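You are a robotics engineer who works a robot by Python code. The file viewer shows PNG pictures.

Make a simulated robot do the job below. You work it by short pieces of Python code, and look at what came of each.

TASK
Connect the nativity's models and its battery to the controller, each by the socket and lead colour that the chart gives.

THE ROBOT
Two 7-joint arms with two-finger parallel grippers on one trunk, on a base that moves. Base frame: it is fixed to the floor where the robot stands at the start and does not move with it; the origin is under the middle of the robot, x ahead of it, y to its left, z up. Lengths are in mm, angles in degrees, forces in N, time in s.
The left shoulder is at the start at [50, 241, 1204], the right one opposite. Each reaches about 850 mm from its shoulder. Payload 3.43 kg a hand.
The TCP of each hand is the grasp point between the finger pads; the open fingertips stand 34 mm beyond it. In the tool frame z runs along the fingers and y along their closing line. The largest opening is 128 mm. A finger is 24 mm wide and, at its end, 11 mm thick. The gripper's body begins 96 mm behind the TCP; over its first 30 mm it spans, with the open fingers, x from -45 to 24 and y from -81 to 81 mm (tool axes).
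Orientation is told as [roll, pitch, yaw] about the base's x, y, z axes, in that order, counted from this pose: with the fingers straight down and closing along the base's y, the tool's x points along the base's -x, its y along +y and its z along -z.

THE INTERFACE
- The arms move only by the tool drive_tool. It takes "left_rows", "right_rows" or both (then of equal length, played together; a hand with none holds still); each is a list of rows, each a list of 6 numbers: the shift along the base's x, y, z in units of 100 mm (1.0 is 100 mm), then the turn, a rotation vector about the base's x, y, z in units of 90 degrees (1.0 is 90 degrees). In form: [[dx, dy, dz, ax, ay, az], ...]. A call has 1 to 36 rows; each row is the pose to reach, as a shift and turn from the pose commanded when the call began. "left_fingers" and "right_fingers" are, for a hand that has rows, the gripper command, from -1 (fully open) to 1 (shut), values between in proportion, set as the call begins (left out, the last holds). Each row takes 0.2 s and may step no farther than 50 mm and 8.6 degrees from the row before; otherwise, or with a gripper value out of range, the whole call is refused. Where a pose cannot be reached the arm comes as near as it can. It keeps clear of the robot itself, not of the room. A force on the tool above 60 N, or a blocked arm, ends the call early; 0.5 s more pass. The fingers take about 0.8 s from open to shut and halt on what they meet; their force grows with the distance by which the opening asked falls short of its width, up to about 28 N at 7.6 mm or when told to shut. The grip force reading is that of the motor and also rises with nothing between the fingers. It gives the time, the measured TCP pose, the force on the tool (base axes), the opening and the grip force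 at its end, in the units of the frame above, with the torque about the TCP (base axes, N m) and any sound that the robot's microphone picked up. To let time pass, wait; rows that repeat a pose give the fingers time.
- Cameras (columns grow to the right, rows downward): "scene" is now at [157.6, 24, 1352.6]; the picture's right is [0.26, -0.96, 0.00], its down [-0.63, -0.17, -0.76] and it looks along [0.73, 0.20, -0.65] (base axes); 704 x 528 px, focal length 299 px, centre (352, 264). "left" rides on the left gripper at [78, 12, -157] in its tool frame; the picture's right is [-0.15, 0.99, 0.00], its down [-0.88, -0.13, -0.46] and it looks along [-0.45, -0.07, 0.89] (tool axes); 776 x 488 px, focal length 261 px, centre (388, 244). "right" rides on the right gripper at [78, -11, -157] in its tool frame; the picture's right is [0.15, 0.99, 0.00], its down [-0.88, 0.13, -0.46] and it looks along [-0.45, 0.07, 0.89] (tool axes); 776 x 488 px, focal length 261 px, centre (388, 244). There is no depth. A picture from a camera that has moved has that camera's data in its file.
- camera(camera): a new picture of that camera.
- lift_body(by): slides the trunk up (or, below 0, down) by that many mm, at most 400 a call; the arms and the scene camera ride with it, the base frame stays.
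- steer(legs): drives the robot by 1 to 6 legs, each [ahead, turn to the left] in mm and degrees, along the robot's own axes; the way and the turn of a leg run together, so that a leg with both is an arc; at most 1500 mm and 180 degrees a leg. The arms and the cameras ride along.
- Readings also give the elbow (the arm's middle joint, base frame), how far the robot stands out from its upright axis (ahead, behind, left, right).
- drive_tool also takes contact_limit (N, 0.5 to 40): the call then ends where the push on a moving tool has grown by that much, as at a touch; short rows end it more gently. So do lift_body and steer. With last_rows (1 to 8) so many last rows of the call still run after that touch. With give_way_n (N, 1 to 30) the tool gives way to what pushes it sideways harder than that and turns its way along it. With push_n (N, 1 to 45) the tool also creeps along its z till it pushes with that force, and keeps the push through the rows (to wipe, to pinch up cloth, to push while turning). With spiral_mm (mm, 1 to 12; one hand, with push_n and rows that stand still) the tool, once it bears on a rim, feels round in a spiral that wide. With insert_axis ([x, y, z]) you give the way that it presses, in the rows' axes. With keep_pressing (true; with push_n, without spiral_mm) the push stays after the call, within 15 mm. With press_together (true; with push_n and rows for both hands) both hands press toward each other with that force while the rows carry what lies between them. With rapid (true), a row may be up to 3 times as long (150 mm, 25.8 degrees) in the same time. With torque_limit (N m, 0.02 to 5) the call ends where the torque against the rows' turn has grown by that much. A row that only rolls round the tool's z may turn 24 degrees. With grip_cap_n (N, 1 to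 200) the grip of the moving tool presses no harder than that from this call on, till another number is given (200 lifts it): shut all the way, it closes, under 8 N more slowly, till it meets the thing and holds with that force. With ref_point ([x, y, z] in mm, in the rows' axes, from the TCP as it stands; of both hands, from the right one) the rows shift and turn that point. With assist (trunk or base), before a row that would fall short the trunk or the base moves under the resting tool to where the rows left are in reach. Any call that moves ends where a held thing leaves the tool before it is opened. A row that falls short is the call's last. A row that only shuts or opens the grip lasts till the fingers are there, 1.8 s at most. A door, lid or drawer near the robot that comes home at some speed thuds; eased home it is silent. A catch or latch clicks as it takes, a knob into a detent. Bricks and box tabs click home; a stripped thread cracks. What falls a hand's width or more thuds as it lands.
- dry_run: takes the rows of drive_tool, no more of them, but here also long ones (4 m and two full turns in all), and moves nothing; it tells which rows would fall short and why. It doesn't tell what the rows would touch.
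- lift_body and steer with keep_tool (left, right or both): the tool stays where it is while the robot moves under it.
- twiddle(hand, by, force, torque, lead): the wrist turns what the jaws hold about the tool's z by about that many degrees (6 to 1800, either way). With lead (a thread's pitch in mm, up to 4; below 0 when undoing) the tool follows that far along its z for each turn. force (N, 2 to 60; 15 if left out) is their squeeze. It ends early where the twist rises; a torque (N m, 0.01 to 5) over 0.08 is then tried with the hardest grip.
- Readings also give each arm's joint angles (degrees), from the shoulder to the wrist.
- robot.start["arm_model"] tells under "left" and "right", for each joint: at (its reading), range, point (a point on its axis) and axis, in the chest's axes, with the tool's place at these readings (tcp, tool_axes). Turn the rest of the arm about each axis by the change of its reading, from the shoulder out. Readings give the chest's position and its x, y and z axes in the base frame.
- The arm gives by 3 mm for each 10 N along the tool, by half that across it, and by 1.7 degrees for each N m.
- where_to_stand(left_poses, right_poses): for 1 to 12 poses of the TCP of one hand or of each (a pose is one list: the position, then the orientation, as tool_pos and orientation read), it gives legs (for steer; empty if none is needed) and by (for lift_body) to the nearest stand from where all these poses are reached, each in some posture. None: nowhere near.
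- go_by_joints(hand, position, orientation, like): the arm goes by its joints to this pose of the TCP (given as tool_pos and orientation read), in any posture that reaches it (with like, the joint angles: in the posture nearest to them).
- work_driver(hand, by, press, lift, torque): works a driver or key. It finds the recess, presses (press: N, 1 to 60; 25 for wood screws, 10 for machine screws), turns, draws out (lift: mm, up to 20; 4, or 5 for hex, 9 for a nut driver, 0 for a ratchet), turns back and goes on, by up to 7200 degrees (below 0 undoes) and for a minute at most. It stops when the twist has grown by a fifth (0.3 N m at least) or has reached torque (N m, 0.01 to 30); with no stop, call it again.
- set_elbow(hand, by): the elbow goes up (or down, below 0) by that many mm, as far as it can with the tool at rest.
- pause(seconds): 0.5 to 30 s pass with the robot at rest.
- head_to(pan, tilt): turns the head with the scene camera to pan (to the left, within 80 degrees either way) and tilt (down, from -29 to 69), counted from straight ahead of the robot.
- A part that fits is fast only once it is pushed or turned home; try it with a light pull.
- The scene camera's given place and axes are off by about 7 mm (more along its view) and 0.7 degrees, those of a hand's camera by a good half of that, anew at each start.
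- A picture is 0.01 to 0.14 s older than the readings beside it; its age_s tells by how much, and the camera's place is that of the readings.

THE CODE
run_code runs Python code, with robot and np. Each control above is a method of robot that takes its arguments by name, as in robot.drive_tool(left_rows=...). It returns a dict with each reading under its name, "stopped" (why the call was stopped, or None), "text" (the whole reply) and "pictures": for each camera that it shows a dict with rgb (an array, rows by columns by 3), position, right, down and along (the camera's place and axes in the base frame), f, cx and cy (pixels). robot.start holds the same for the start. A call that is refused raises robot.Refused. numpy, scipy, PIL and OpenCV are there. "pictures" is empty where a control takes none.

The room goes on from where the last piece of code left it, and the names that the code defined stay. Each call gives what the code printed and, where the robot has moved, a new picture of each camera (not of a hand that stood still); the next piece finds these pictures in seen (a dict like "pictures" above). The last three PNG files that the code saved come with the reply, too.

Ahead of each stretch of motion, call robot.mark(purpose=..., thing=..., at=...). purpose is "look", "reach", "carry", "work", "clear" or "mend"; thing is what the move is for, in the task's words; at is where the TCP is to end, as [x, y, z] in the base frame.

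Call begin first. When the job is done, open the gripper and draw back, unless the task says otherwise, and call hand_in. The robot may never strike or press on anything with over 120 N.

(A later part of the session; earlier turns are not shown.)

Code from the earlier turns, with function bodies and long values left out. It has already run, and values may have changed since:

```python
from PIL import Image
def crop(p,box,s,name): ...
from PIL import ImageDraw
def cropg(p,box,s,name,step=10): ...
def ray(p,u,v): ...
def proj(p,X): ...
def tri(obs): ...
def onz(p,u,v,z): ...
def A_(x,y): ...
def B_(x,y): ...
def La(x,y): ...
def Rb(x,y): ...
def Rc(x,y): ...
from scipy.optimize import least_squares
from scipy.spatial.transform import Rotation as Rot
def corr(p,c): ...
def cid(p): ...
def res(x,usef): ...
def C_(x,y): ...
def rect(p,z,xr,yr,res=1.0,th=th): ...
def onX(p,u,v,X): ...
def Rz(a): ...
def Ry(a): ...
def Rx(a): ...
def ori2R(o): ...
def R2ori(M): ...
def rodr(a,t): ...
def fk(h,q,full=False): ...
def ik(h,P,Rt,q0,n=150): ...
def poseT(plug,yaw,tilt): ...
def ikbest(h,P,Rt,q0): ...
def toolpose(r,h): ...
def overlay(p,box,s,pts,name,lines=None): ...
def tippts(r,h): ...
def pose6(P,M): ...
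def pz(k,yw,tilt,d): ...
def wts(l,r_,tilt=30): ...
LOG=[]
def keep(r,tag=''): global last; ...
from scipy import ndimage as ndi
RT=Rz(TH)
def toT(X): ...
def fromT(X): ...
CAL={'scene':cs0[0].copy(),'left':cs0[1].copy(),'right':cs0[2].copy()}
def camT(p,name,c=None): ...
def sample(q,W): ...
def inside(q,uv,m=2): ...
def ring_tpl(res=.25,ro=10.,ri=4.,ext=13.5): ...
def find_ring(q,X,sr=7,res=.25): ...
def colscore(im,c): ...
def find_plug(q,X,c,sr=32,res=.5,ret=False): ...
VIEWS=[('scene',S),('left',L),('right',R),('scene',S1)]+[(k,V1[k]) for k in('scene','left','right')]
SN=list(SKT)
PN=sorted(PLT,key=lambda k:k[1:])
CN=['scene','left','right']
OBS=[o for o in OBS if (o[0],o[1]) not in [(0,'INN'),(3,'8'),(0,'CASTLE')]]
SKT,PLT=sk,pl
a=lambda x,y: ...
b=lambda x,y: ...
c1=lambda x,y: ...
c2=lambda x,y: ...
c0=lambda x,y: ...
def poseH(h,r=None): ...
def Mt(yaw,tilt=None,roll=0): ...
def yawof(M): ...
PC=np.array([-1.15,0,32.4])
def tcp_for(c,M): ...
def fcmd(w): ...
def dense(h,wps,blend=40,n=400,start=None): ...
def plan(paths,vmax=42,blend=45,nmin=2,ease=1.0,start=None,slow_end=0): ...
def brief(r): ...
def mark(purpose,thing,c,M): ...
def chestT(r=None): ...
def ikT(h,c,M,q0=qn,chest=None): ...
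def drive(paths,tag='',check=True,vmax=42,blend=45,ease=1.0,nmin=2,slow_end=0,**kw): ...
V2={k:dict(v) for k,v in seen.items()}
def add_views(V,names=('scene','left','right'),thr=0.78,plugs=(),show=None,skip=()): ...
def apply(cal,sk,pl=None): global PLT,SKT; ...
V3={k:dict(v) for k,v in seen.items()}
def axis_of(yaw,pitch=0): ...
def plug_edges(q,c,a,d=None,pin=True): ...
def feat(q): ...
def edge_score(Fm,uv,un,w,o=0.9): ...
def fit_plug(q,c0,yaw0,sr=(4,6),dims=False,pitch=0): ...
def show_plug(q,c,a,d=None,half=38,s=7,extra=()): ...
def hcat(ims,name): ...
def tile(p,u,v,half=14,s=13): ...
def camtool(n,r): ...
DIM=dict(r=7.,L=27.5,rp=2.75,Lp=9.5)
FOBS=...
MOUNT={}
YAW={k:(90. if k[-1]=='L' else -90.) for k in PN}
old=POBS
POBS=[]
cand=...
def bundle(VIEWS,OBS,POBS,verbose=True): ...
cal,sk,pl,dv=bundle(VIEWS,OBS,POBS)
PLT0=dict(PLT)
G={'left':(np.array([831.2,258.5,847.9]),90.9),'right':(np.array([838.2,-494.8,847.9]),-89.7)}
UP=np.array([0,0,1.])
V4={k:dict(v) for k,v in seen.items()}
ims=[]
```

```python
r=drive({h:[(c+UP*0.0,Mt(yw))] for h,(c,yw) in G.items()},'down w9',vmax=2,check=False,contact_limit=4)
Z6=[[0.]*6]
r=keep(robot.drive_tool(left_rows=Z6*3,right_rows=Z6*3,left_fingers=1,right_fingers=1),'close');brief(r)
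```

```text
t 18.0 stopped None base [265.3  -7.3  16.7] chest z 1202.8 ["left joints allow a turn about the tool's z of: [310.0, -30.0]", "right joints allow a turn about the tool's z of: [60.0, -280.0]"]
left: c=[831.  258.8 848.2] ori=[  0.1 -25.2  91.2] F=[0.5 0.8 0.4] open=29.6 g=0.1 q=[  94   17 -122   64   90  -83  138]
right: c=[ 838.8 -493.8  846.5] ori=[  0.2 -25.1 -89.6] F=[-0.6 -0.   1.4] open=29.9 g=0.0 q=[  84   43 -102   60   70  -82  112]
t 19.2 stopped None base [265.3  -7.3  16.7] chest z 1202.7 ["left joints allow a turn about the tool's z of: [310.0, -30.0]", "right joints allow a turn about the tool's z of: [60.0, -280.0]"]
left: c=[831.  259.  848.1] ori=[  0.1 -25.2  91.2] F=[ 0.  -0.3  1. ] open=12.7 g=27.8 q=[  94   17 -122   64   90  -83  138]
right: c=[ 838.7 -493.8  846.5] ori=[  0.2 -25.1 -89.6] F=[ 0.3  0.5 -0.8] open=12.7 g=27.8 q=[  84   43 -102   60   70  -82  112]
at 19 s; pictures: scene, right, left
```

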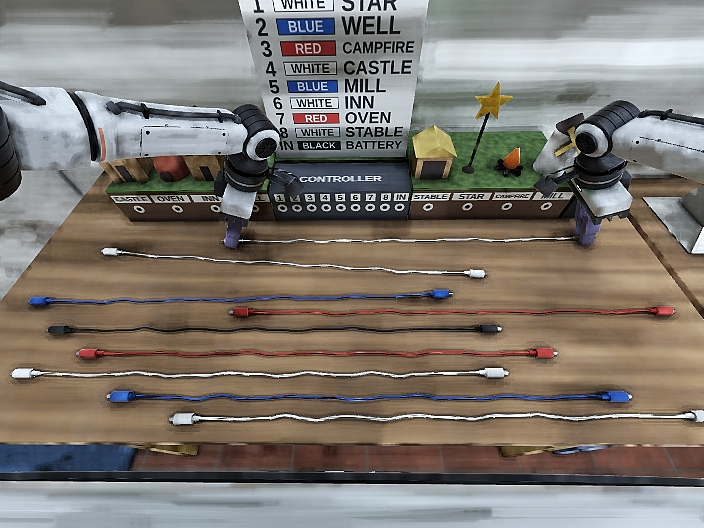

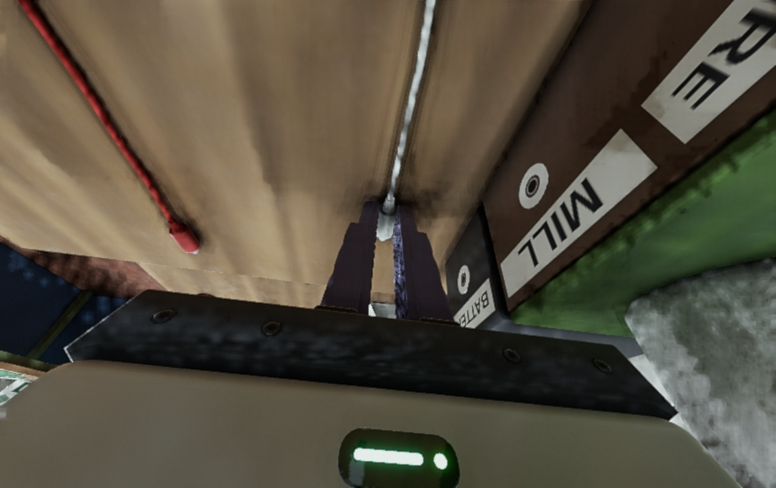

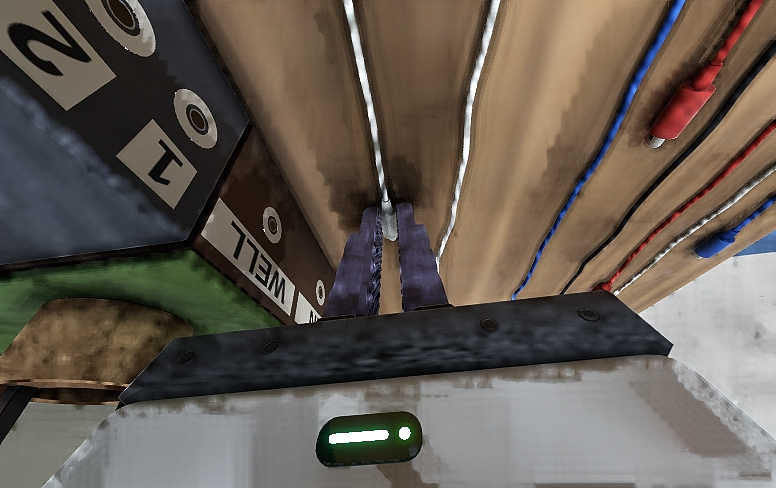

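```python
V5={k:dict(v) for k,v in seen.items()};LOG.append(('V5',{'pictures':V5}))
FY=0.38
HELD={}
def note_hold(h,c):
    P,M=poseH(h);t=M.T@(c-P);t[1]=0
    # plug axis in tool frame: level, square to the closing line
    a=axis_of(yawof(M));HELD[h]=(t,M.T@a);print(h,'held at',t.round(1),(M.T@a).round(3))
note_hold('left',np.array([831.2,258.4,847.9]));note_hold('right',np.array([838.3,-494.8,847.9]))
CMD={}
def sync(h,off=(0,0,0)):
    P,M=poseH(h);CMD[h]=(P+np.array(off),M)
sync('left',(1,0,-.8));sync('right',(-.3,-.8,-.5))
def advance(h,row):
    P,M=CMD[h];CMD[h]=(P+toT(np.array(row[:3])*100),Rot.from_rotvec(np.radians(toT(np.array(row[3:])*90))).as_matrix()@M)
def drive(paths,tag='',check=True,vmax=42,blend=45,ease=1.0,nmin=2,slow_end=0,hold=0,**kw):
    rows=plan(paths,vmax=vmax,blend=blend,ease=ease,nmin=nmin,slow_end=slow_end,start=CMD)
    for k in rows: rows[k]+= [rows[k][-1]]*hold
    if check:
        t=robot.dry_run(**rows)['text']
        if 'would fall short' in t: print('NOT RUN:',t);return None
    r=keep(robot.drive_tool(**rows,**kw),tag)
    for h in paths:
        advance(h,rows[h+'_rows'][-1])
        if r['stopped'] or np.linalg.norm(CMD[h][0]-poseH(h)[0])>5: print('resync',h,(CMD[h][0]-poseH(h)[0]).round(1));sync(h)
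    brief(r);return r
def brief(r):
    o=[]
    for h in('left','right'):
        P,M=poseH(h,r);c=P+M@PC
        o.append(f"{h}: c={c.round(1)} err={(c-CMD[h][0]-CMD[h][1]@PC).round(1)} ori={R2ori(M).round(1)} F={toT(r[h+'_ft_force']).round(1)} open={r[h+'_opening']} g={r[h+'_gripper_force']} q={np.round(r[h+'_joint angles']).astype(int)}")
    extra=[l for l in r['text'].split('\n') if not l.startswith(('left_','right_','time','trunk','robot x','stands','chest','head','left joints allow','right joints allow'))]
    print('t',r['time'],'stopped',r['stopped'],'base',toT(r['robot x, y, heading']).round(1),'chest z',r['chest position'][2],extra);print('\n'.join(o))
AX=axis_of(FY)
def at_socket(h,k,gap):
    """nominal centre for which the held plug's front face is gap mm from the socket face"""
    M=Mt(FY);return SKT[k]-AX*(DIM['L']/2+gap)-M@(HELD[h][0]-PC),M
def cnow(h): return CMD[h][0]+CMD[h][1]@PC
cl,cr=cnow('left'),cnow('right');tl,tr=at_socket('left','1',22),at_socket('right','STAR',22)
mark('carry','white lead to socket 1 and STAR',*tl)
r=drive({'left':[(cl+[-3,-8,45],Mt(88)),(np.array([815,190,920.]),Mt(40)),(tl[0]+[-22,0,6],Mt(FY)),tl],
         'right':[(cr+[-3,10,45],Mt(-87)),(np.array([818,-340,920.]),Mt(-40)),(tr[0]+[-22,0,6],Mt(FY)),tr]},'carry w9',vmax=36,slow_end=1)
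```

```text
left held at [-0.5  0.  32.3] [-0.905  0.     0.426]
right held at [-2.6  0.  31.6] [-0.906 -0.     0.424]
t 23.3 stopped None base [265.3  -7.3  16.7] chest z 1205.9 []
left: c=[859.9 150.8 880.9] err=[-1.3 -0.9 -0.1] ori=[ -0.3 -25.1   0.5] F=[ 0.4 -0.  -1. ] open=12.7 g=28.0 q=[ 103   29 -123   94   74  -53   74]
right: c=[ 863.2 -251.4  880.3] err=[ 0.8 -0.3  0.8] ori=[ -0.1 -25.    0.1] F=[-0.6 -0.1  0.6] open=12.7 g=27.9 q=[  90   47 -104   96   67  -60   57]
at 23 s; pictures: scene, right, left
```

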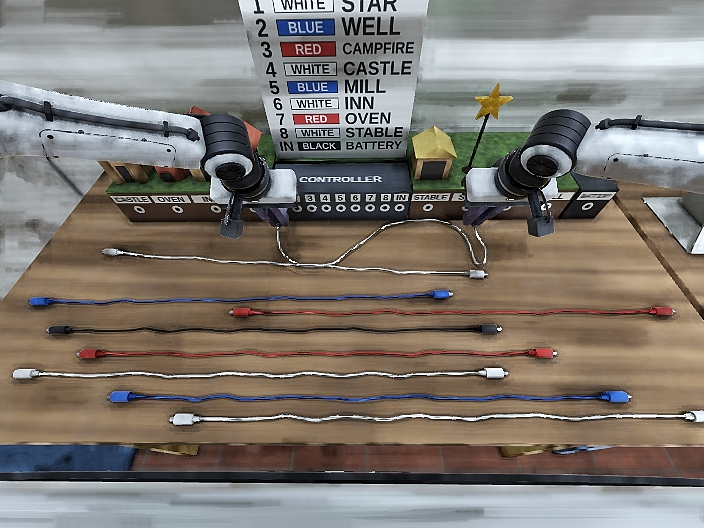

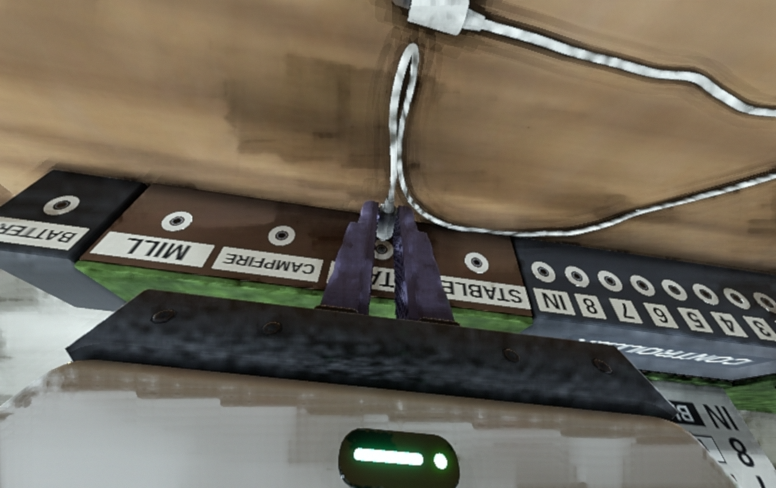

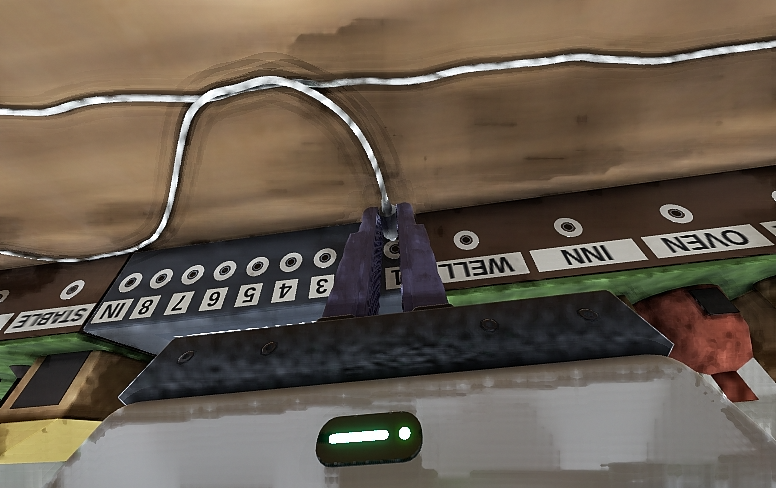

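```python
V6={k:dict(v) for k,v in seen.items()};LOG.append(('V6',{'pictures':V6}))
add_views(V6,names=('left','right'),thr=0.8,show='c.png',skip=('1','STAR'))
cal,sk,pl,dv=bundle(VIEWS,OBS,POBS);apply(cal,sk,pl);print(dv[-4:].round(2))
def held_view(h,k,p,s=12,half=30):
    q=camT(p,h);P,M=poseH(h);c=P+M@HELD[h][0];a=M@HELD[h][1]
    ring=[SKT[k]+np.array([0,np.cos(t),np.sin(t)])*rr for rr in(10,4.5) for t in np.linspace(0,6.283,24)]
    tip=c+a*(DIM['L']/2+DIM['Lp']);print(h,k,'tip - socket',(tip-SKT[k]).round(1))
    return show_plug(q,c,a,s=s,half=half,extra=ring+[tip,SKT[k]])
def held_view(h,k,p,s=11,half=32):
    q=camT(p,h);P,M=poseH(h);c=P+M@HELD[h][0];a=M@HELD[h][1]
    tip=c+a*(DIM['L']/2+DIM['Lp']);print(h,k,'tip - socket',(tip-SKT[k]).round(1))
    uv,un,w=plug_edges(q,c,a);u,v=np.round(proj(q,c+a*12)).astype(int);box=(u-half,v-half,u+half,v+half)
    rgb=(255*(q['rgb']/255.)**0.8).astype(np.uint8)
    im=Image.fromarray(rgb).crop(box).resize((2*half*s,2*half*s),Image.BICUBIC);dr=ImageDraw.Draw(im)
    ring=[SKT[k]+np.array([0,np.cos(t),np.sin(t)])*rr for rr in(10,) for t in np.linspace(0,6.283,24)]
    for (x,y),col in [(p,(0,255,0)) for p in uv]+[(proj(q,e),(255,0,255)) for e in ring+[SKT[k]]]+[(proj(q,tip),(255,255,0))]:
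        X=(x-box[0]+.5)*s;Y=(y-box[1]+.5)*s;dr.ellipse([X-2,Y-2,X+2,Y+2],fill=col)
    return im
hcat([held_view('left','1',V6['left']),held_view('right','STAR',V6['right'])],'a.png')
```

```text
left OVEN [-0.4  0.9] 0.83; left INN [-0.   1.1] 0.82; left WELL [-0.1  1.2] 0.83; left 3 [0.2 1.5] 0.81; left 4 [0.4 1.2] 0.82; left 5 [0.6 1.3] 0.83; left 6 [0.9 1.4] 0.84; left 7 [1.  1.4] 0.84; left 8 [1.1 1.4] 0.84; left IN [1.2 1.5] 0.84; left STABLE [1.7 1.7] 0.87; 
right 3 [ 2.6 -1. ] 0.89; right 4 [ 2.2 -1.5] 0.84; right 5 [ 2.2 -1.5] 0.87; right 6 [ 2.  -1.5] 0.88; right 7 [ 1.7 -1.4] 0.88; right 8 [ 1.6 -1.4] 0.87; right IN [ 1.2 -1.4] 0.87; right STABLE [ 1.  -1.3] 0.89; right CAMPFIRE [-0.2 -1.2] 0.9; right MILL [-0.9 -1.4] 0.89; right BATTERY [-1.5 -1.7] 0.87; 
cost 100.6 n 595 ring rms px 0.066 plug 0.32 finger [ 0.5  0.4  0.   0.  -0.   0.6 -0.2 -0.3 -0.2 -0.2  0.6 -0.   0.4  0.
  0.1 -0.4] [10.9  1.  34.1]
scene [ 5.94 -0.96 -2.87  0.05 -0.85  0.08] [0.55 0.92 0.57 0.06 0.05 0.04]
left [ 0.68  2.76  1.45 -0.04 -0.38  0.  ] [0.21 0.65 0.52 0.06 0.05 0.04]
right [ 1.76  2.83  7.33 -0.11 -0.01 -0.43] [0.21 0.65 0.6  0.07 0.04 0.04]
face X,slope,z,plug z [897.79  -6.54 880.16 847.22] [0.24 0.66 0.81 0.86]
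{'CASTLE': 468.7, 'OVEN': 384.0, 'INN': 299.0, 'WELL': 214.2, '1': 151.9, '2': 120.0, '3': 88.0, '4': 56.0, '5': 24.1, '6': -7.9, '7': -40.0, '8': -72.0, 'IN': -104.0, 'STABLE': -166.1, 'STAR': -251.2, 'CAMPFIRE': -336.4, 'MILL': -421.4, 'BATTERY': -510.5}
[[ 0.2   0.24  0.1  -0.02  0.03 -0.01]
 [-0.54  0.06 -0.7  -0.04 -0.08  0.03]
 [-0.14 -0.81  0.13  0.1  -0.02  0.03]
 [-0.37  0.41  0.73 -0.05 -0.03 -0.02]]
left 1 tip - socket [-14.1  -1.    0.6]
right STAR tip - socket [-12.   -0.2   1.5]
at 23 s; pictures: c.png, a.png
```

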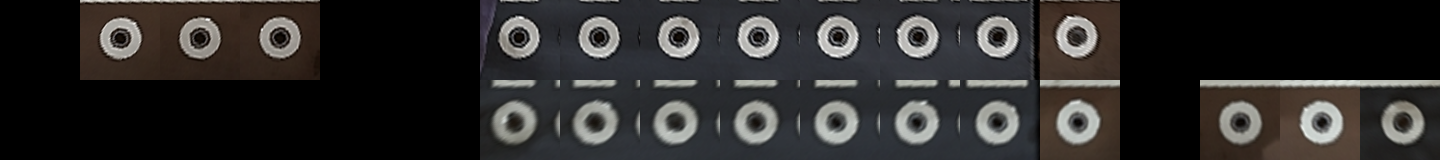

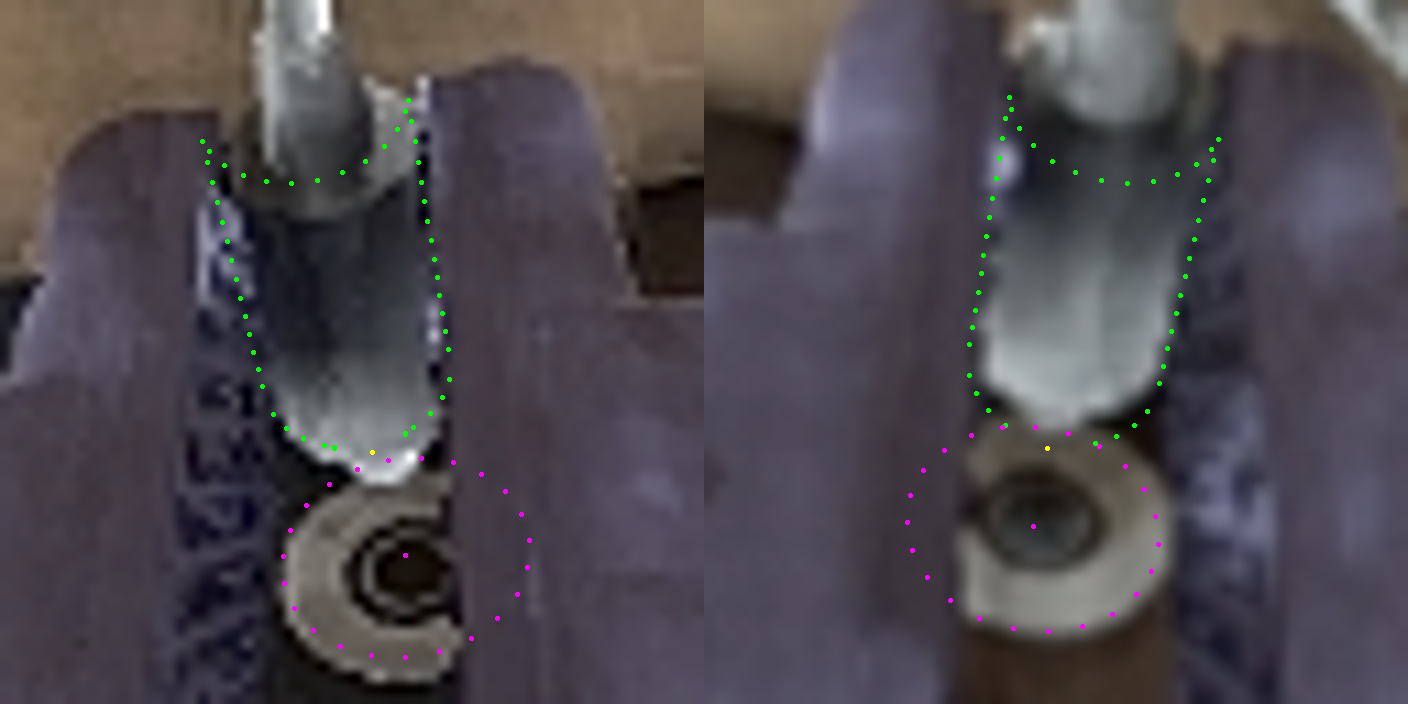

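```python
def tile2(p,u=388,v=228,half=32,s=6):
    rgb=(255*(p['rgb']/255.)**0.7).astype(np.uint8)
    im=Image.fromarray(rgb).crop((u-half,v-half,u+half,v+half)).resize((2*half*s,2*half*s),Image.BICUBIC);d=ImageDraw.Draw(im)
    for y in range(200,260,10): d.line([0,(y-v+half+.5)*s,12,(y-v+half+.5)*s],fill=(255,255,0));d.text((14,(y-v+half+.5)*s-5),str(y),fill=(255,255,0))
    return im
hcat([tile2(V['left'],s=8) for V in(V4,V5,V6)],'a.png');hcat([tile2(V['right'],s=8) for V in(V4,V5,V6)],'b.png')
rs=[x[1] for x in LOG if x[0] in('close','carry w9')]
for V,r in zip((V5,V6),rs):
    for h in('left','right'):
        q=camT(V[h],h,np.zeros(6));P,M=poseH(h,r);print(h,(M.T@(q['position']-P)).round(2),(M.T@q['along']).round(4),V[h]['age_s'])
```

```text
left [  78.47   11.23 -155.71] [-0.45   -0.0657  0.8906] 0.028
right [  77.27  -11.67 -156.82] [-0.4505  0.0673  0.8902] 0.026
left [  76.33   11.86 -155.74] [-0.4491 -0.0658  0.8911] 0.026
right [  79.07  -12.35 -156.79] [-0.4487  0.0675  0.8911] 0.024
at 23 s; pictures: a.png, b.png
```

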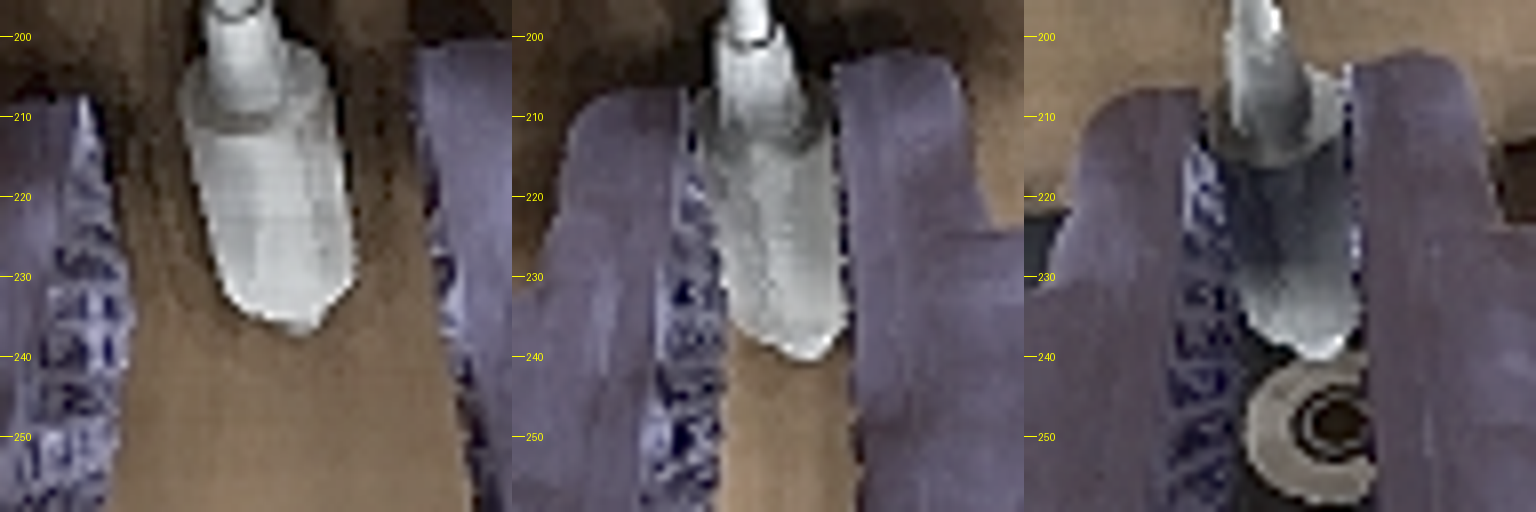

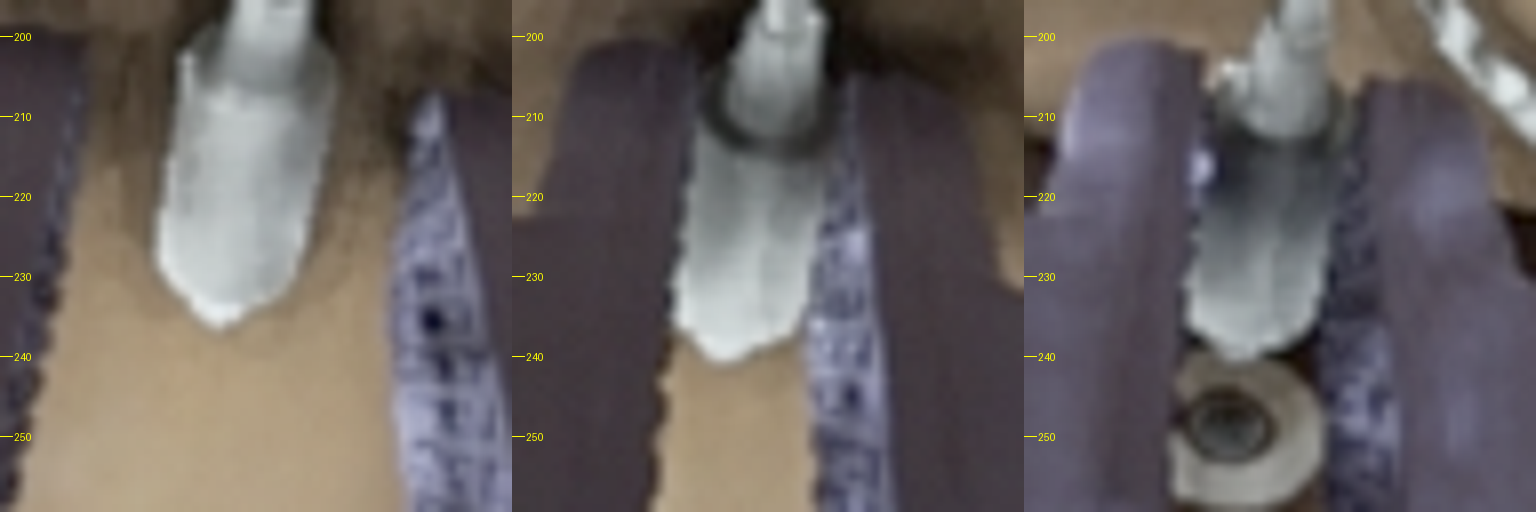

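```python
import inspect
for n,sg in(('left',1),('right',-1)):
    al=np.array([-0.4503,-sg*0.0665,0.8904]);al/=np.linalg.norm(al);rt=np.array([-sg*0.1462,0.9893,0]);rt-=al*(rt@al);rt/=np.linalg.norm(rt)
    MOUNT[n]=(np.array([77.6,sg*11.5,-156.5]),np.stack([rt,np.cross(al,rt),al],1))
add_views(V5,names=('left','right'),thr=0.72)
def bundle(VIEWS,OBS,POBS,verbose=True):
    nv=len(VIEWS);M0=[]
    for n,p in VIEWS:
        M=np.stack([p['right'],p['down'],p['along']],1);U,_,Vt=np.linalg.svd(M);M0.append(RT.T@U@Vt)
    M0=np.array(M0);C0=np.array([toT(p['position']) for n,p in VIEWS]);ci=np.array([CN.index(n) for n,p in VIEWS])
    F=np.array([p['f'] for n,p in VIEWS]);CC=np.array([[p['cx']-.5,p['cy']-.5] for n,p in VIEWS])
    ov=np.array([o[0] for o in OBS]);ok=np.array([SN.index(o[1]) for o in OBS]);ouv=np.array([o[2] for o in OBS])
    pv=np.array([o[0] for o in POBS]);pk=np.array([PN.index(o[1]) for o in POBS]);puv=np.array([o[2] for o in POBS])
    def f(x,ret=False):
        cal=x[:18].reshape(3,6);g=x[18:22];ys=x[22:40];dx=x[40:58];pl=x[58:94].reshape(18,2);fc=x[94:97];dv=x[97:].reshape(nv,6)
        sk=np.stack([g[0]+g[1]*ys/1000+dx,ys,np.full(18,g[2])],1)
        c=cal[ci]+dv;C=C0+np.einsum('nij,nj->ni',M0,c[:,:3]);M=M0@Rot.from_rotvec(np.radians(c[:,3:])).as_matrix()
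        d=np.einsum('nji,nj->ni',M[ov],sk[ok]-C[ov]);e=(d[:,:2]/d[:,2:]*F[ov,None]+CC[ov]-ouv)
        d=np.einsum('nji,nj->ni',M[pv],np.c_[pl[pk],np.full(len(pk),g[3])]-C[pv]);ep=(d[:,:2]/d[:,2:]*F[pv,None]+CC[pv]-puv)
        ef=[]
        for n,w,sg,uv in FOBS:
            cc=cal[CN.index(n)];p0,m0=MOUNT[n];d=(m0@Rot.from_rotvec(np.radians(cc[3:])).as_matrix()).T@(np.array([fc[0],sg*(w/2+fc[1]),fc[2]])-p0-m0@cc[:3])
            ef+=list(d[:2]/d[2]*260.9+[387.5,243.5]-uv)
        if ret: return {n:cal[i] for i,n in enumerate(CN)},dict(zip(SN,sk)),{k:np.r_[pl[i],g[3]] for i,k in enumerate(PN)},dv,e,ep,np.array(ef)
        return np.r_[e.ravel()/0.1,ep.ravel()/0.4,np.array(ef)/.35,(fc-[11.5,1,33.5])/[.8,2,.8],x[:6]/[4,4,7,.5,.5,.5],x[6:12]/[2.5,2.5,4,.3,.3,.3],x[12:18]/[2.5,2.5,4,.3,.3,.3],dx/.3,(dv/[.5,.5,.5,.07,.07,.07]).ravel()]
    x0=np.r_[np.concatenate([CAL[n][:6] for n in CN]),897,-6,880,847,[SKT[k][1] for k in SN],np.zeros(18),np.concatenate([PLT0[k][:2] for k in PN]),11.5,1,33.5,np.zeros(6*nv)]
    s=least_squares(lambda d:f(x0+d),np.zeros(len(x0)),loss='soft_l1',f_scale=2,max_nfev=60,x_scale='jac')
    x=x0+s.x;cal,sk,pl,dv,e,ep,ef=f(x,True)
    if verbose:
        cov=np.sqrt(np.diag(np.linalg.pinv(s.jac.T@s.jac)))
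        print('cost',round(s.cost,1),'n',len(s.fun),'ring rms px',e.std().round(3),'plug',ep.std().round(2),'finger',ef.round(1),x[94:97].round(1))
        for i,n in enumerate(CN):print(n,cal[n].round(2),cov[6*i:6*i+6].round(2))
        print('face X,slope,z,plug z',x[18:22].round(2),cov[18:22].round(2),'dx',x[40:58].round(1))
        print({k:float(round(v[1],1)) for k,v in sk.items()})
    return cal,sk,pl,dv
cal,sk,pl,dv=bundle(VIEWS,OBS,POBS);apply(cal,sk,pl);PLT0=dict(PLT);print(dv.round(2))
ZP=PLT['w1L'][2]
def tool_from_cam(q,h):
    p0,m0=MOUNT[h];c=CAL[h];pc=p0+m0@c[:3];mc=m0@Rot.from_rotvec(np.radians(c[3:6])).as_matrix()
    M=np.stack([q['right'],q['down'],q['along']],1)@mc.T;return q['position']-M@pc,M
def cam_from_tool(p,h,P,M):
    p0,m0=MOUNT[h];c=CAL[h];q=dict(p);q['position']=P+M@(p0+m0@c[:3])
    q['right'],q['down'],q['along']=(M@m0@Rot.from_rotvec(np.radians(c[3:6])).as_matrix()).T;return q
def locate(h,p,r=None,skip=(),thr=0.78,verbose=True):
    """camera and tool pose from both readings and the rings in view"""
    P1,M1=tool_from_cam(camT(p,h),h);P2,M2=poseH(h,r)
    P=(P1+P2)/2;M=Rot.from_matrix([M1,M2]).mean().as_matrix();q=cam_from_tool(p,h,P,M);obs=[]
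    for k in SN:
        if k in skip or k in DONE: continue
        f=find_ring(q,SKT[k],sr=4) if np.linalg.norm(SKT[k]-q['position'])<420 else None
        if f and f[2]>thr: obs.append((k,f[1]))
    def mk(x): return P+x[:3],Rot.from_rotvec(np.radians(x[3:])).as_matrix()@M
    def f(x):
        qq=cam_from_tool(p,h,*mk(x));return np.r_[np.ravel([(proj(qq,SKT[k])-uv)/.15 for k,uv in obs]),x/[.6,.6,.6,.1,.1,.1]]
    x=np.zeros(6)
    if obs:
        s=least_squares(f,x,loss='soft_l1',f_scale=1.5);x=s.x
        if verbose:print(' locate',h,[k for k,_ in obs],'shift',x.round(2),'res px',(np.abs(s.fun[:-6]).max()*.15).round(2))
    P,M=mk(x);return cam_from_tool(p,h,P,M),P,M
DONE=set()
def fit_held(q,P,M,sr=5):
    """plug on the table between shut fingers: only its place along the axis is free"""
    Fm=feat(q);yw=yawof(M);a=axis_of(yw);c0=P+M@PC;c0=c0+M[:,2]*0;b=M[:,1];up=np.cross(a,b)
    c0=c0+up*(ZP-c0[2])/up[2];ts=np.arange(-sr,sr+.01,.1);sc=[]
    for t in ts:
        uv,un,w=plug_edges(q,c0+a*t,a,pin=False);w=w.copy();w[:28]=0;cen=np.abs(uv[:,0]-proj(q,c0)[0])<7.5;w*=cen
        sc.append(edge_score(Fm,uv,un,w))
    t=ts[int(np.argmax(ndi.gaussian_filter1d(sc,2)))];return c0+a*t,a
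rs=[x[1] for x in LOG if x[0] in('close','carry w9')];ims=[]
for h in('left','right'):
    q,P,M=locate(h,V5[h],rs[0],thr=.72);c,a=fit_held(q,P,M);HELD[h]=(M.T@(c-P),M.T@a);print(h,c.round(1),'hand c',(P+M@PC).round(1),'held',HELD[h][0].round(1));ims.append(show_plug(q,c,a,half=30,s=10))
hcat(ims,'b.png')
def held_view(h,k,p,s=11,half=32,**kw):
    q,P,M=locate(h,p,skip=(k,),**kw);c=P+M@HELD[h][0];a=M@HELD[h][1]
    tip=c+a*(DIM['L']/2+DIM['Lp']);d=tip-SKT[k];d[1]-=d[0]*np.tan(np.radians(FY));print(h,k,'tip - socket',d.round(1),'axis',a.round(3));AIM[h]=d
    uv,un,w=plug_edges(q,c,a);u,v=np.round(proj(q,c+a*12)).astype(int);box=(u-half,v-half,u+half,v+half)
    rgb=(255*(q['rgb']/255.)**0.8).astype(np.uint8)
    im=Image.fromarray(rgb).crop(box).resize((2*half*s,2*half*s),Image.BICUBIC);dr=ImageDraw.Draw(im)
    ring=[SKT[k]+np.array([0,np.cos(t),np.sin(t)])*10.7 for t in np.linspace(0,6.283,24)]
    for (x,y),col in [(p,(0,255,0)) for p in uv]+[(proj(q,e),(255,0,255)) for e in ring+[SKT[k]]]+[(proj(q,tip),(255,255,0))]:
        X=(x-box[0]+.5)*s;Y=(y-box[1]+.5)*s;dr.ellipse([X-1.6,Y-1.6,X+1.6,Y+1.6],fill=col)
    return im
AIM={}
hcat([held_view('left','1',V6['left']),held_view('right','STAR',V6['right'])],'a.png')
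```

```text
left INN [ 1.9 -0.5] 0.83; left WELL [ 0.3 -0.3] 0.76; left 1 [ 0.1 -0.5] 0.73; 
right MILL [1.2 1. ] 0.9; right BATTERY [1.7 1.4] 0.9; 
cost 126.4 n 617 ring rms px 0.065 plug 0.3 finger [ 0.4  0.2 -0.   0.  -0.2  0.4 -0.2 -0.4 -0.2  0.1  0.4 -0.1  0.1  0.1
 -0.  -0.4] [11.1  1.1 33.8]
scene [ 6.14 -1.54 -2.74  0.03 -0.85  0.08] [0.61 0.9  0.61 0.06 0.05 0.04]
left [ 0.11  2.66  1.49 -0.05 -0.37  0.02] [0.21 0.61 0.55 0.06 0.05 0.04]
right [ 1.59  3.31  7.37 -0.03 -0.02 -0.43] [0.21 0.62 0.59 0.07 0.05 0.05]
face X,slope,z,plug z [897.89  -6.6  880.34 847.49] [0.26 0.67 0.81 0.86] dx [-0.1  0.1  0.1  0.1 -0.1 -0.  -0.   0.1 -0.1 -0.1 -0.  -0.   0.   0.
 -0.   0.2 -0.  -0.1]
{'CASTLE': 468.3, 'OVEN': 383.6, 'INN': 298.7, 'WELL': 213.8, '1': 151.7, '2': 119.7, '3': 87.7, '4': 55.8, '5': 23.8, '6': -8.1, '7': -40.2, '8': -72.2, 'IN': -104.1, 'STABLE': -166.2, 'STAR': -251.3, 'CAMPFIRE': -336.4, 'MILL': -421.4, 'BATTERY': -510.5}
[[-0.22  0.02  0.05  0.01  0.    0.01]
 [-0.2  -0.1   0.16  0.01 -0.05 -0.01]
 [ 0.12 -0.08 -0.25  0.01  0.02 -0.04]
 [-0.07 -0.01 -0.18  0.03 -0.   -0.01]
 [ 0.21 -0.13  0.09 -0.03 -0.    0.01]
 [ 0.05 -0.05 -0.55 -0.    0.08 -0.03]
 [-0.15  0.38  0.93 -0.05 -0.01  0.  ]
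 [ 0.16  0.09  0.01 -0.01 -0.01 -0.01]
 [-0.03 -0.13 -0.35  0.04  0.06  0.04]
 [ 0.2   0.06 -0.32  0.01 -0.    0.02]
 [ 0.08 -0.15 -0.44 -0.12 -0.08 -0.01]
 [ 0.36  0.27  0.18 -0.01  0.02 -0.  ]
 [-0.63  0.03 -1.32 -0.04 -0.04  0.02]
 [ 0.04 -0.72  0.16  0.05 -0.01  0.02]
 [-0.38  0.51  0.74 -0.04 -0.01 -0.02]
 [-0.14  0.13  0.38  0.07 -0.04  0.02]
 [-0.1  -0.04  0.92  0.05 -0.02  0.01]]
 locate left ['INN', 'WELL', '1'] shift [ 0.32 -0.04 -0.81 -0.09  0.02 -0.03] res px 0.15
left [831.3 258.8 847.5] hand c [831.3 258.7 846.7] held [-1.6  0.  31.7]
 locate right ['MILL', 'BATTERY'] shift [-0.17 -0.7  -0.35  0.05  0.01 -0.03] res px 0.07
right [ 838.5 -495.7  847.5] hand c [ 838.5 -494.6  846.4] held [-2.6  0.  31.9]
 locate left ['OVEN', 'INN', 'WELL', '3', '4', '5', '6', '7', '8', 'IN', 'STABLE'] shift [ 0.22  0.36 -1.01  0.01  0.01  0.02] res px 0.24
left 1 tip - socket [-12.6  -0.1   0.2] axis [ 1.     0.007 -0.001]
 locate right ['3', '4', '5', '6', '7', '8', 'IN', 'STABLE', 'CAMPFIRE', 'MILL', 'BATTERY'] shift [ 0.18 -0.62 -0.26 -0.06  0.    0.07] res px 0.31
right STAR tip - socket [-12.7  -0.9   0.4] axis [ 1.     0.003 -0.002]
at 23 s; pictures: b.png, a.png
```

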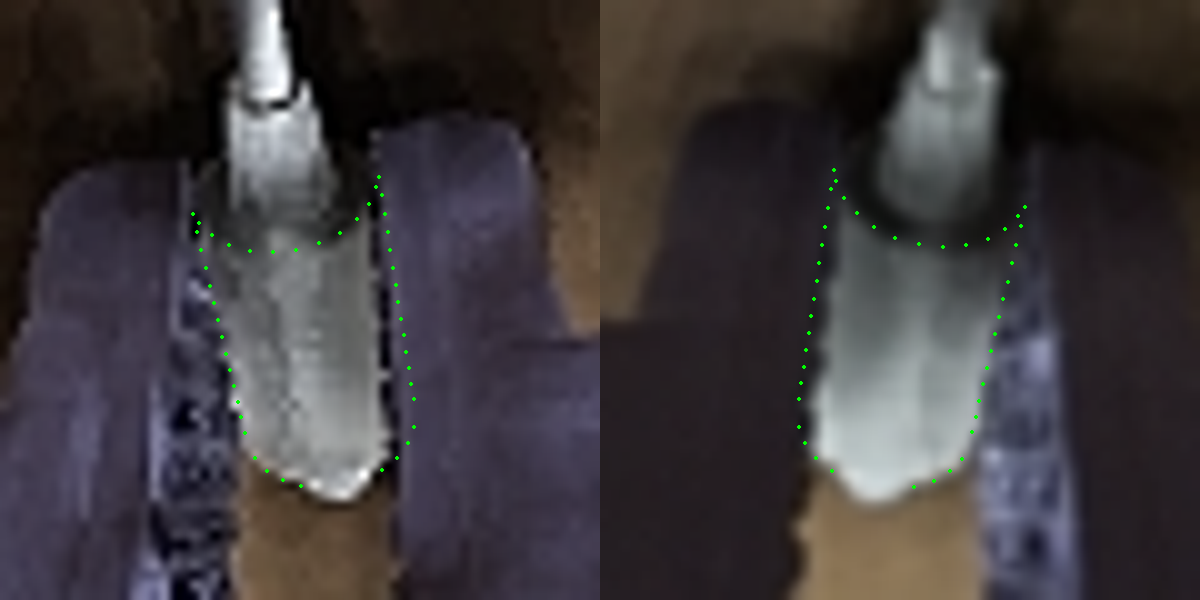

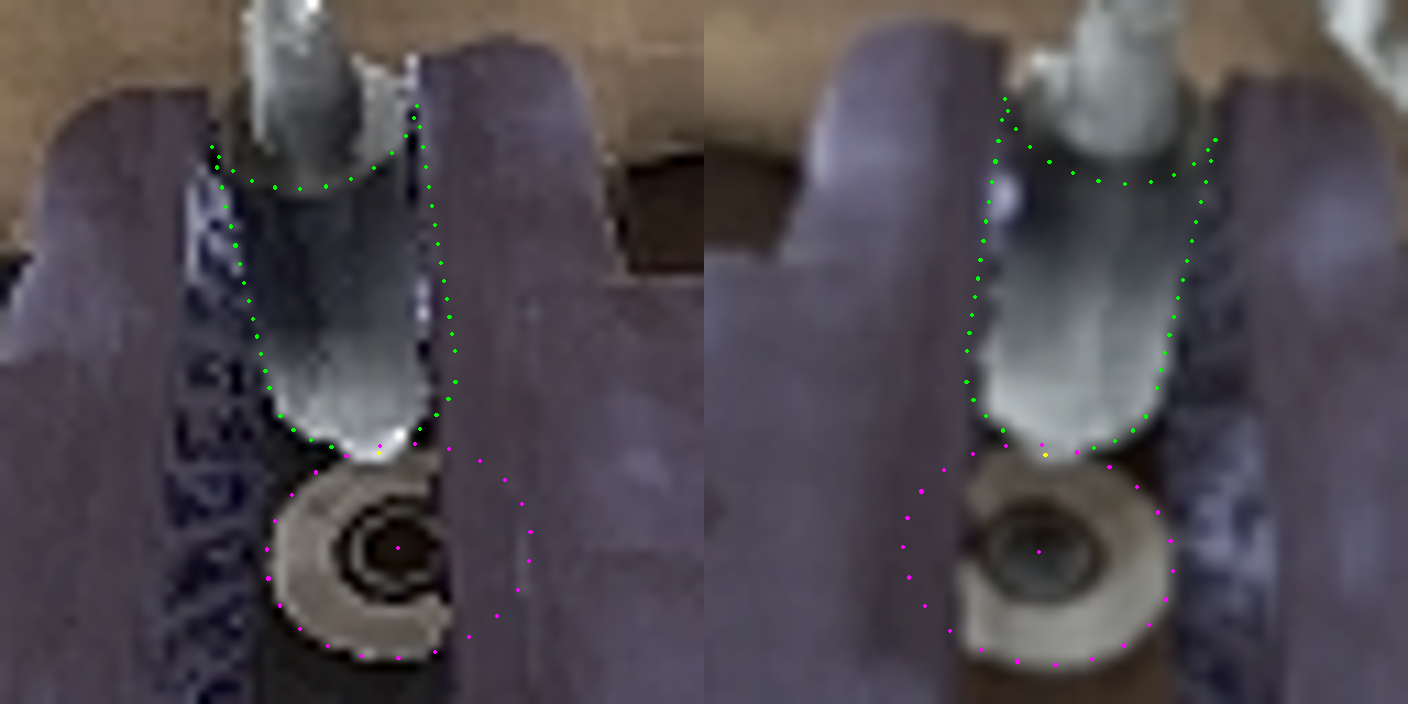

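```python
def push_path(h,over=2.5):
    d=AIM[h];c=cnow(h);M=CMD[h][1];fix=np.array([0,-d[1],-d[2]])
    return [(c+fix+AX*(-d[0]-3),M),(c+fix+AX*(-d[0]+DIM['Lp']+over),M)]
p=push_path('left');mark('work','white lead into socket 1',*p[-1])
r=drive({'left':p},'push 1',vmax=3.5,blend=4,contact_limit=16,hold=2)
print(r['text'])
```

```text
resync left [ 7.2  0.2 -0.2]
t 25.5 stopped None base [265.2  -7.3  16.7] chest z 1205.2 []
left: c=[878.4 151.5 880.8] err=[0. 0. 0.] ori=[ -0.3 -24.3   0.4] F=[-11.    0.7   0.4] open=12.7 g=27.8 q=[ 101   27 -122   88   77  -53   68]
right: c=[ 862.4 -251.3  881.4] err=[-0.  -0.2  1.9] ori=[ -0.1 -25.    0.1] F=[ 1.8  0.1 -0.3] open=12.7 g=28.0 q=[  90   47 -104   96   67  -60   58]
time: 25.5
left_tool_pos: [787.4, 386.6, 909.9]
left_orientation: [-0.3, -24.3, 16.6]
left_ft_force: [-10.8, -2.4, 0.4]
left_mean force: [-9.24, -1.8, 0.68]
left_moment: [-0.01, 0.26, 0.03]
left_opening: 12.7
left_gripper_force: 27.8
left_joint angles: [101.2, 27.1, -121.6, 87.7, 77.3, -52.7, 68.4]
left_elbow: [471.5, 516.7, 1249.6]
right_tool_pos: [884.1, -4.8, 910.3]
right_orientation: [-0.1, -25.0, 16.3]
right_ft_force: [1.7, 0.6, -0.3]
right_mean force: [0.07, -0.01, 0.24]
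right_moment: [-0.02, 0.01, 0.01]
right_opening: 12.7
right_gripper_force: 28.0
right_joint angles: [89.8, 47.0, -104.4, 96.1, 66.6, -60.5, 57.6]
right_elbow: [650.1, -287.9, 1196.4]
left joints allow a turn about the tool's z of: [240.0, -110.0]
trunk travel left (down, up): [-375.0, 26.0]
robot x, y, heading: [256.7, 67.0, 16.7]
stands out: [624.0, 280.0, 441.0, 523.0]
chest position: [256.7, 67.5, 1205.2]
chest axes: [[0.9593, 0.2825, 0.001], [-0.2825, 0.9593, -0.0001], [-0.001, -0.0002, 1.0]]
head pan, tilt: [-0.1, 54.0]
at 26 s; pictures: scene, left
```

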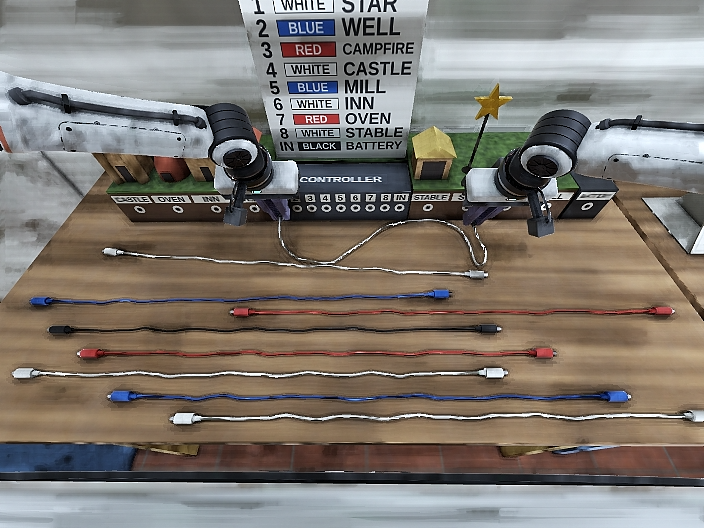

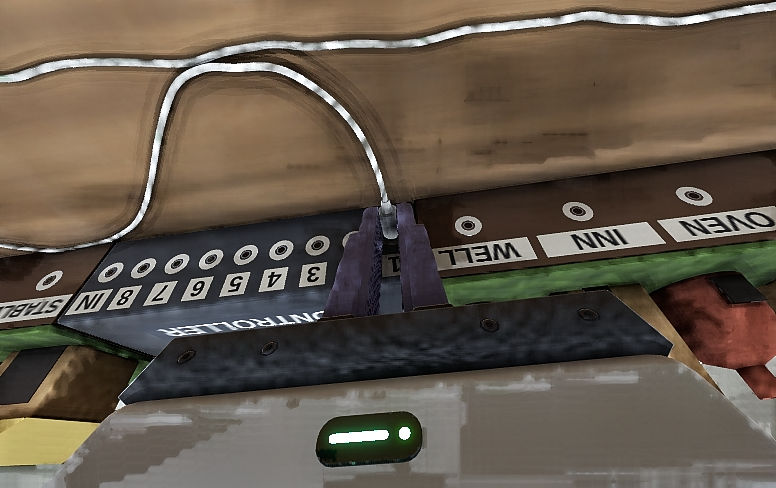

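```python
CMD['left']=(tcp_for(p[-1][0],p[-1][1]),p[-1][1])
V7={k:dict(v) for k,v in seen.items()}
hcat([held_view('left','1',V7['left']),tile2(V7['left'],s=11)],'a.png')
```

```text
locate left ['OVEN', 'INN', 'WELL', '3', '4', '5', '6', '7', '8', 'IN', 'STABLE'] shift [ 0.87 -0.13 -0.89  0.05  0.    0.14] res px 0.2
left 1 tip - socket [6.4 0.  0.1] axis [ 1.     0.008 -0.015]
at 26 s; pictures: a.png
```

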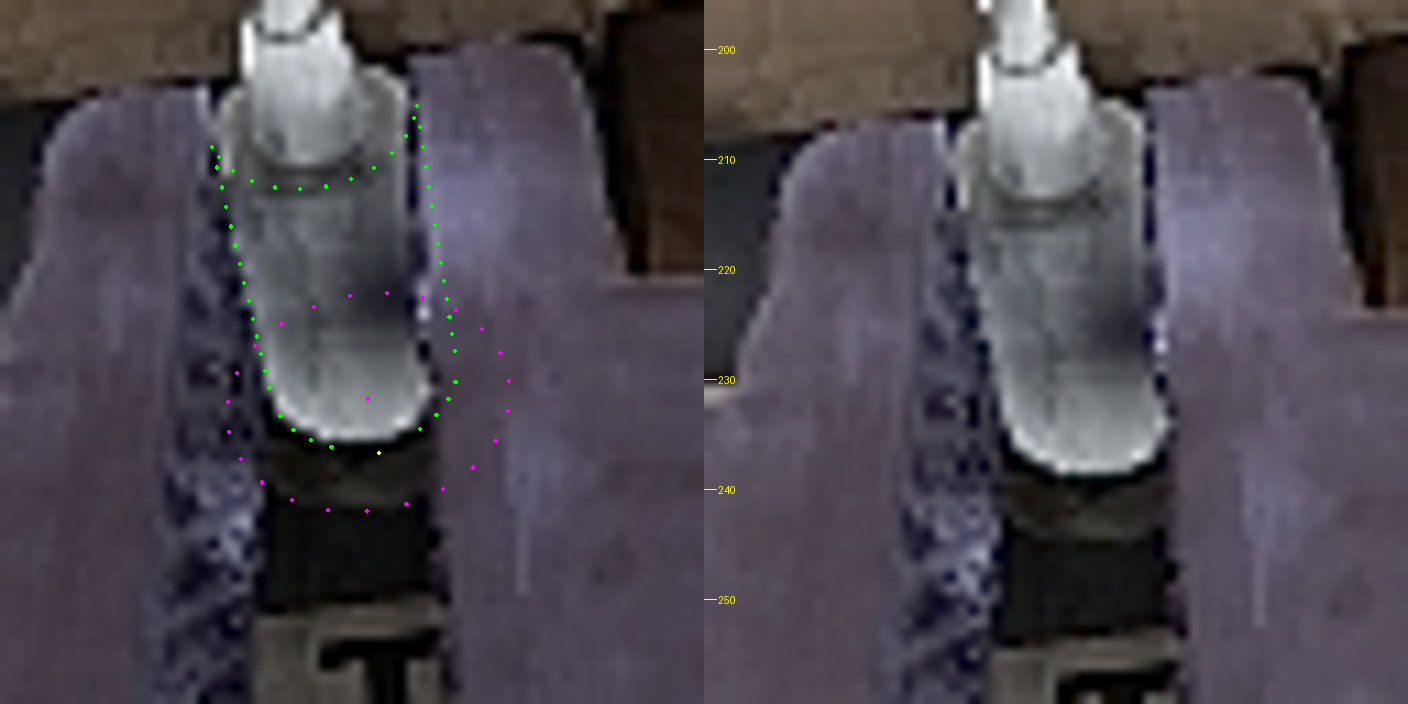

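```python
def drive(paths,tag='',check=True,vmax=42,blend=45,ease=1.0,nmin=2,slow_end=0,hold=0,**kw):
    rows=plan(paths,vmax=vmax,blend=blend,ease=ease,nmin=nmin,slow_end=slow_end,start=CMD)
    for k in rows: rows[k]+= [rows[k][-1]]*hold
    if check:
        t=robot.dry_run(**rows)['text']
        if 'would fall short' in t: print('NOT RUN:',t);return None
    r=keep(robot.drive_tool(**rows,**kw),tag)
    for h in paths:
        advance(h,rows[h+'_rows'][-1])
        if r['stopped']: print('resync',h,(CMD[h][0]-poseH(h)[0]).round(1));sync(h)
    brief(r);return r
r=drive({'left':[(cnow('left')+AX*6,CMD['left'][1])]},'push 1b',vmax=2,check=False,contact_limit=14,hold=2)
```

```text
t 26.9 stopped None base [265.2  -7.3  16.7] chest z 1205.2 ['heard: snap']
left: c=[884.2 151.1 881. ] err=[-7.7 -0.8  0.1] ori=[  0.  -24.2   0.5] F=[-12.3   3.4   2.3] open=12.7 g=28.0 q=[ 101   26 -121   86   78  -53   67]
right: c=[ 862.2 -251.2  881.7] err=[-0.2 -0.1  2.2] ori=[ -0.2 -25.    0.1] F=[ 0.2  0.1 -0.6] open=12.7 g=28.3 q=[  90   47 -104   96   67  -60   58]
at 27 s; pictures: scene, left
```

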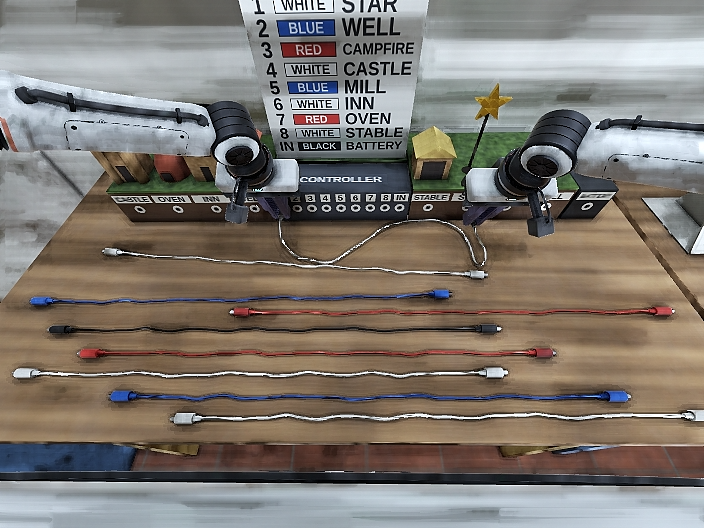

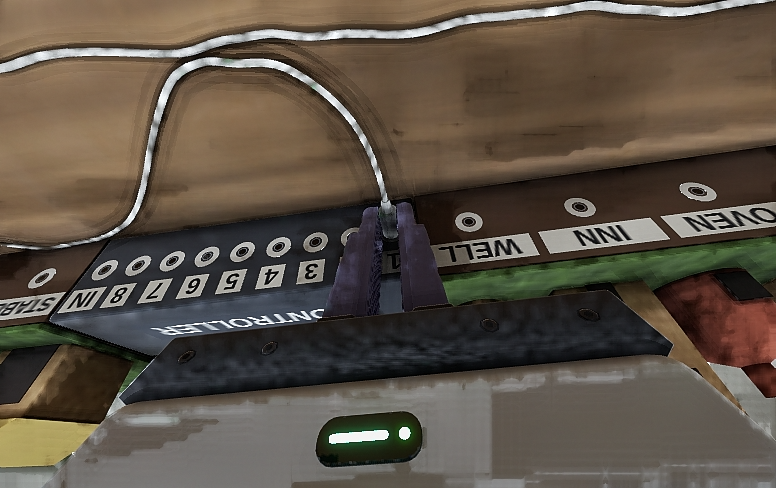

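```python
V8={k:dict(v) for k,v in seen.items()}
i1=held_view('left','1',V8['left'])
def push_path(h,over=8.5):
    d=AIM[h];c=cnow(h);M=CMD[h][1];fix=np.array([0,-d[1],-d[2]])
    return [(c+fix+AX*(-d[0]-3),M),(c+fix+AX*(-d[0]+DIM['Lp']+over),M)]
p=push_path('right');mark('work','white lead into STAR',*p[-1])
r=drive({'right':p},'push STAR',vmax=4,blend=4,contact_limit=24,hold=2)
pr=robot.camera(camera='right')['pictures']['right']
hcat([i1,held_view('right','STAR',pr)],'a.png')
```

```text
locate left ['OVEN', 'INN', 'WELL', '3', '4', '5', '6', '7', '8', 'IN', 'STABLE'] shift [-0.1   0.59 -0.63 -0.06  0.01  0.1 ] res px 0.12
left 1 tip - socket [10.9  0.   0. ] axis [ 1.     0.01  -0.015]
t 29.3 stopped None base [265.2  -7.3  16.7] chest z 1204.7 ['heard: snap']
left: c=[884.2 151.1 881. ] err=[-7.7 -0.8  0.1] ori=[  0.  -24.2   0.5] F=[-11.1   2.4   0.2] open=12.7 g=27.9 q=[ 101   26 -121   86   78  -53   67]
right: c=[ 886.4 -251.3  879.7] err=[-6.7 -1.3  0.6] ori=[ -0.4 -24.1  -0. ] F=[-14.   -2.5   1.1] open=12.7 g=28.1 q=[  89   43 -103   88   70  -60   53]
 locate right ['4', '5', '6', '7', '8', 'IN', 'STABLE', 'CAMPFIRE', 'MILL', 'BATTERY'] shift [-0.34 -0.03  0.28 -0.08  0.    0.1 ] res px 0.8
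right STAR tip - socket [10.4 -0.1  0.5] axis [ 1.    -0.    -0.016]
at 29 s; pictures: scene, right, a.png
```

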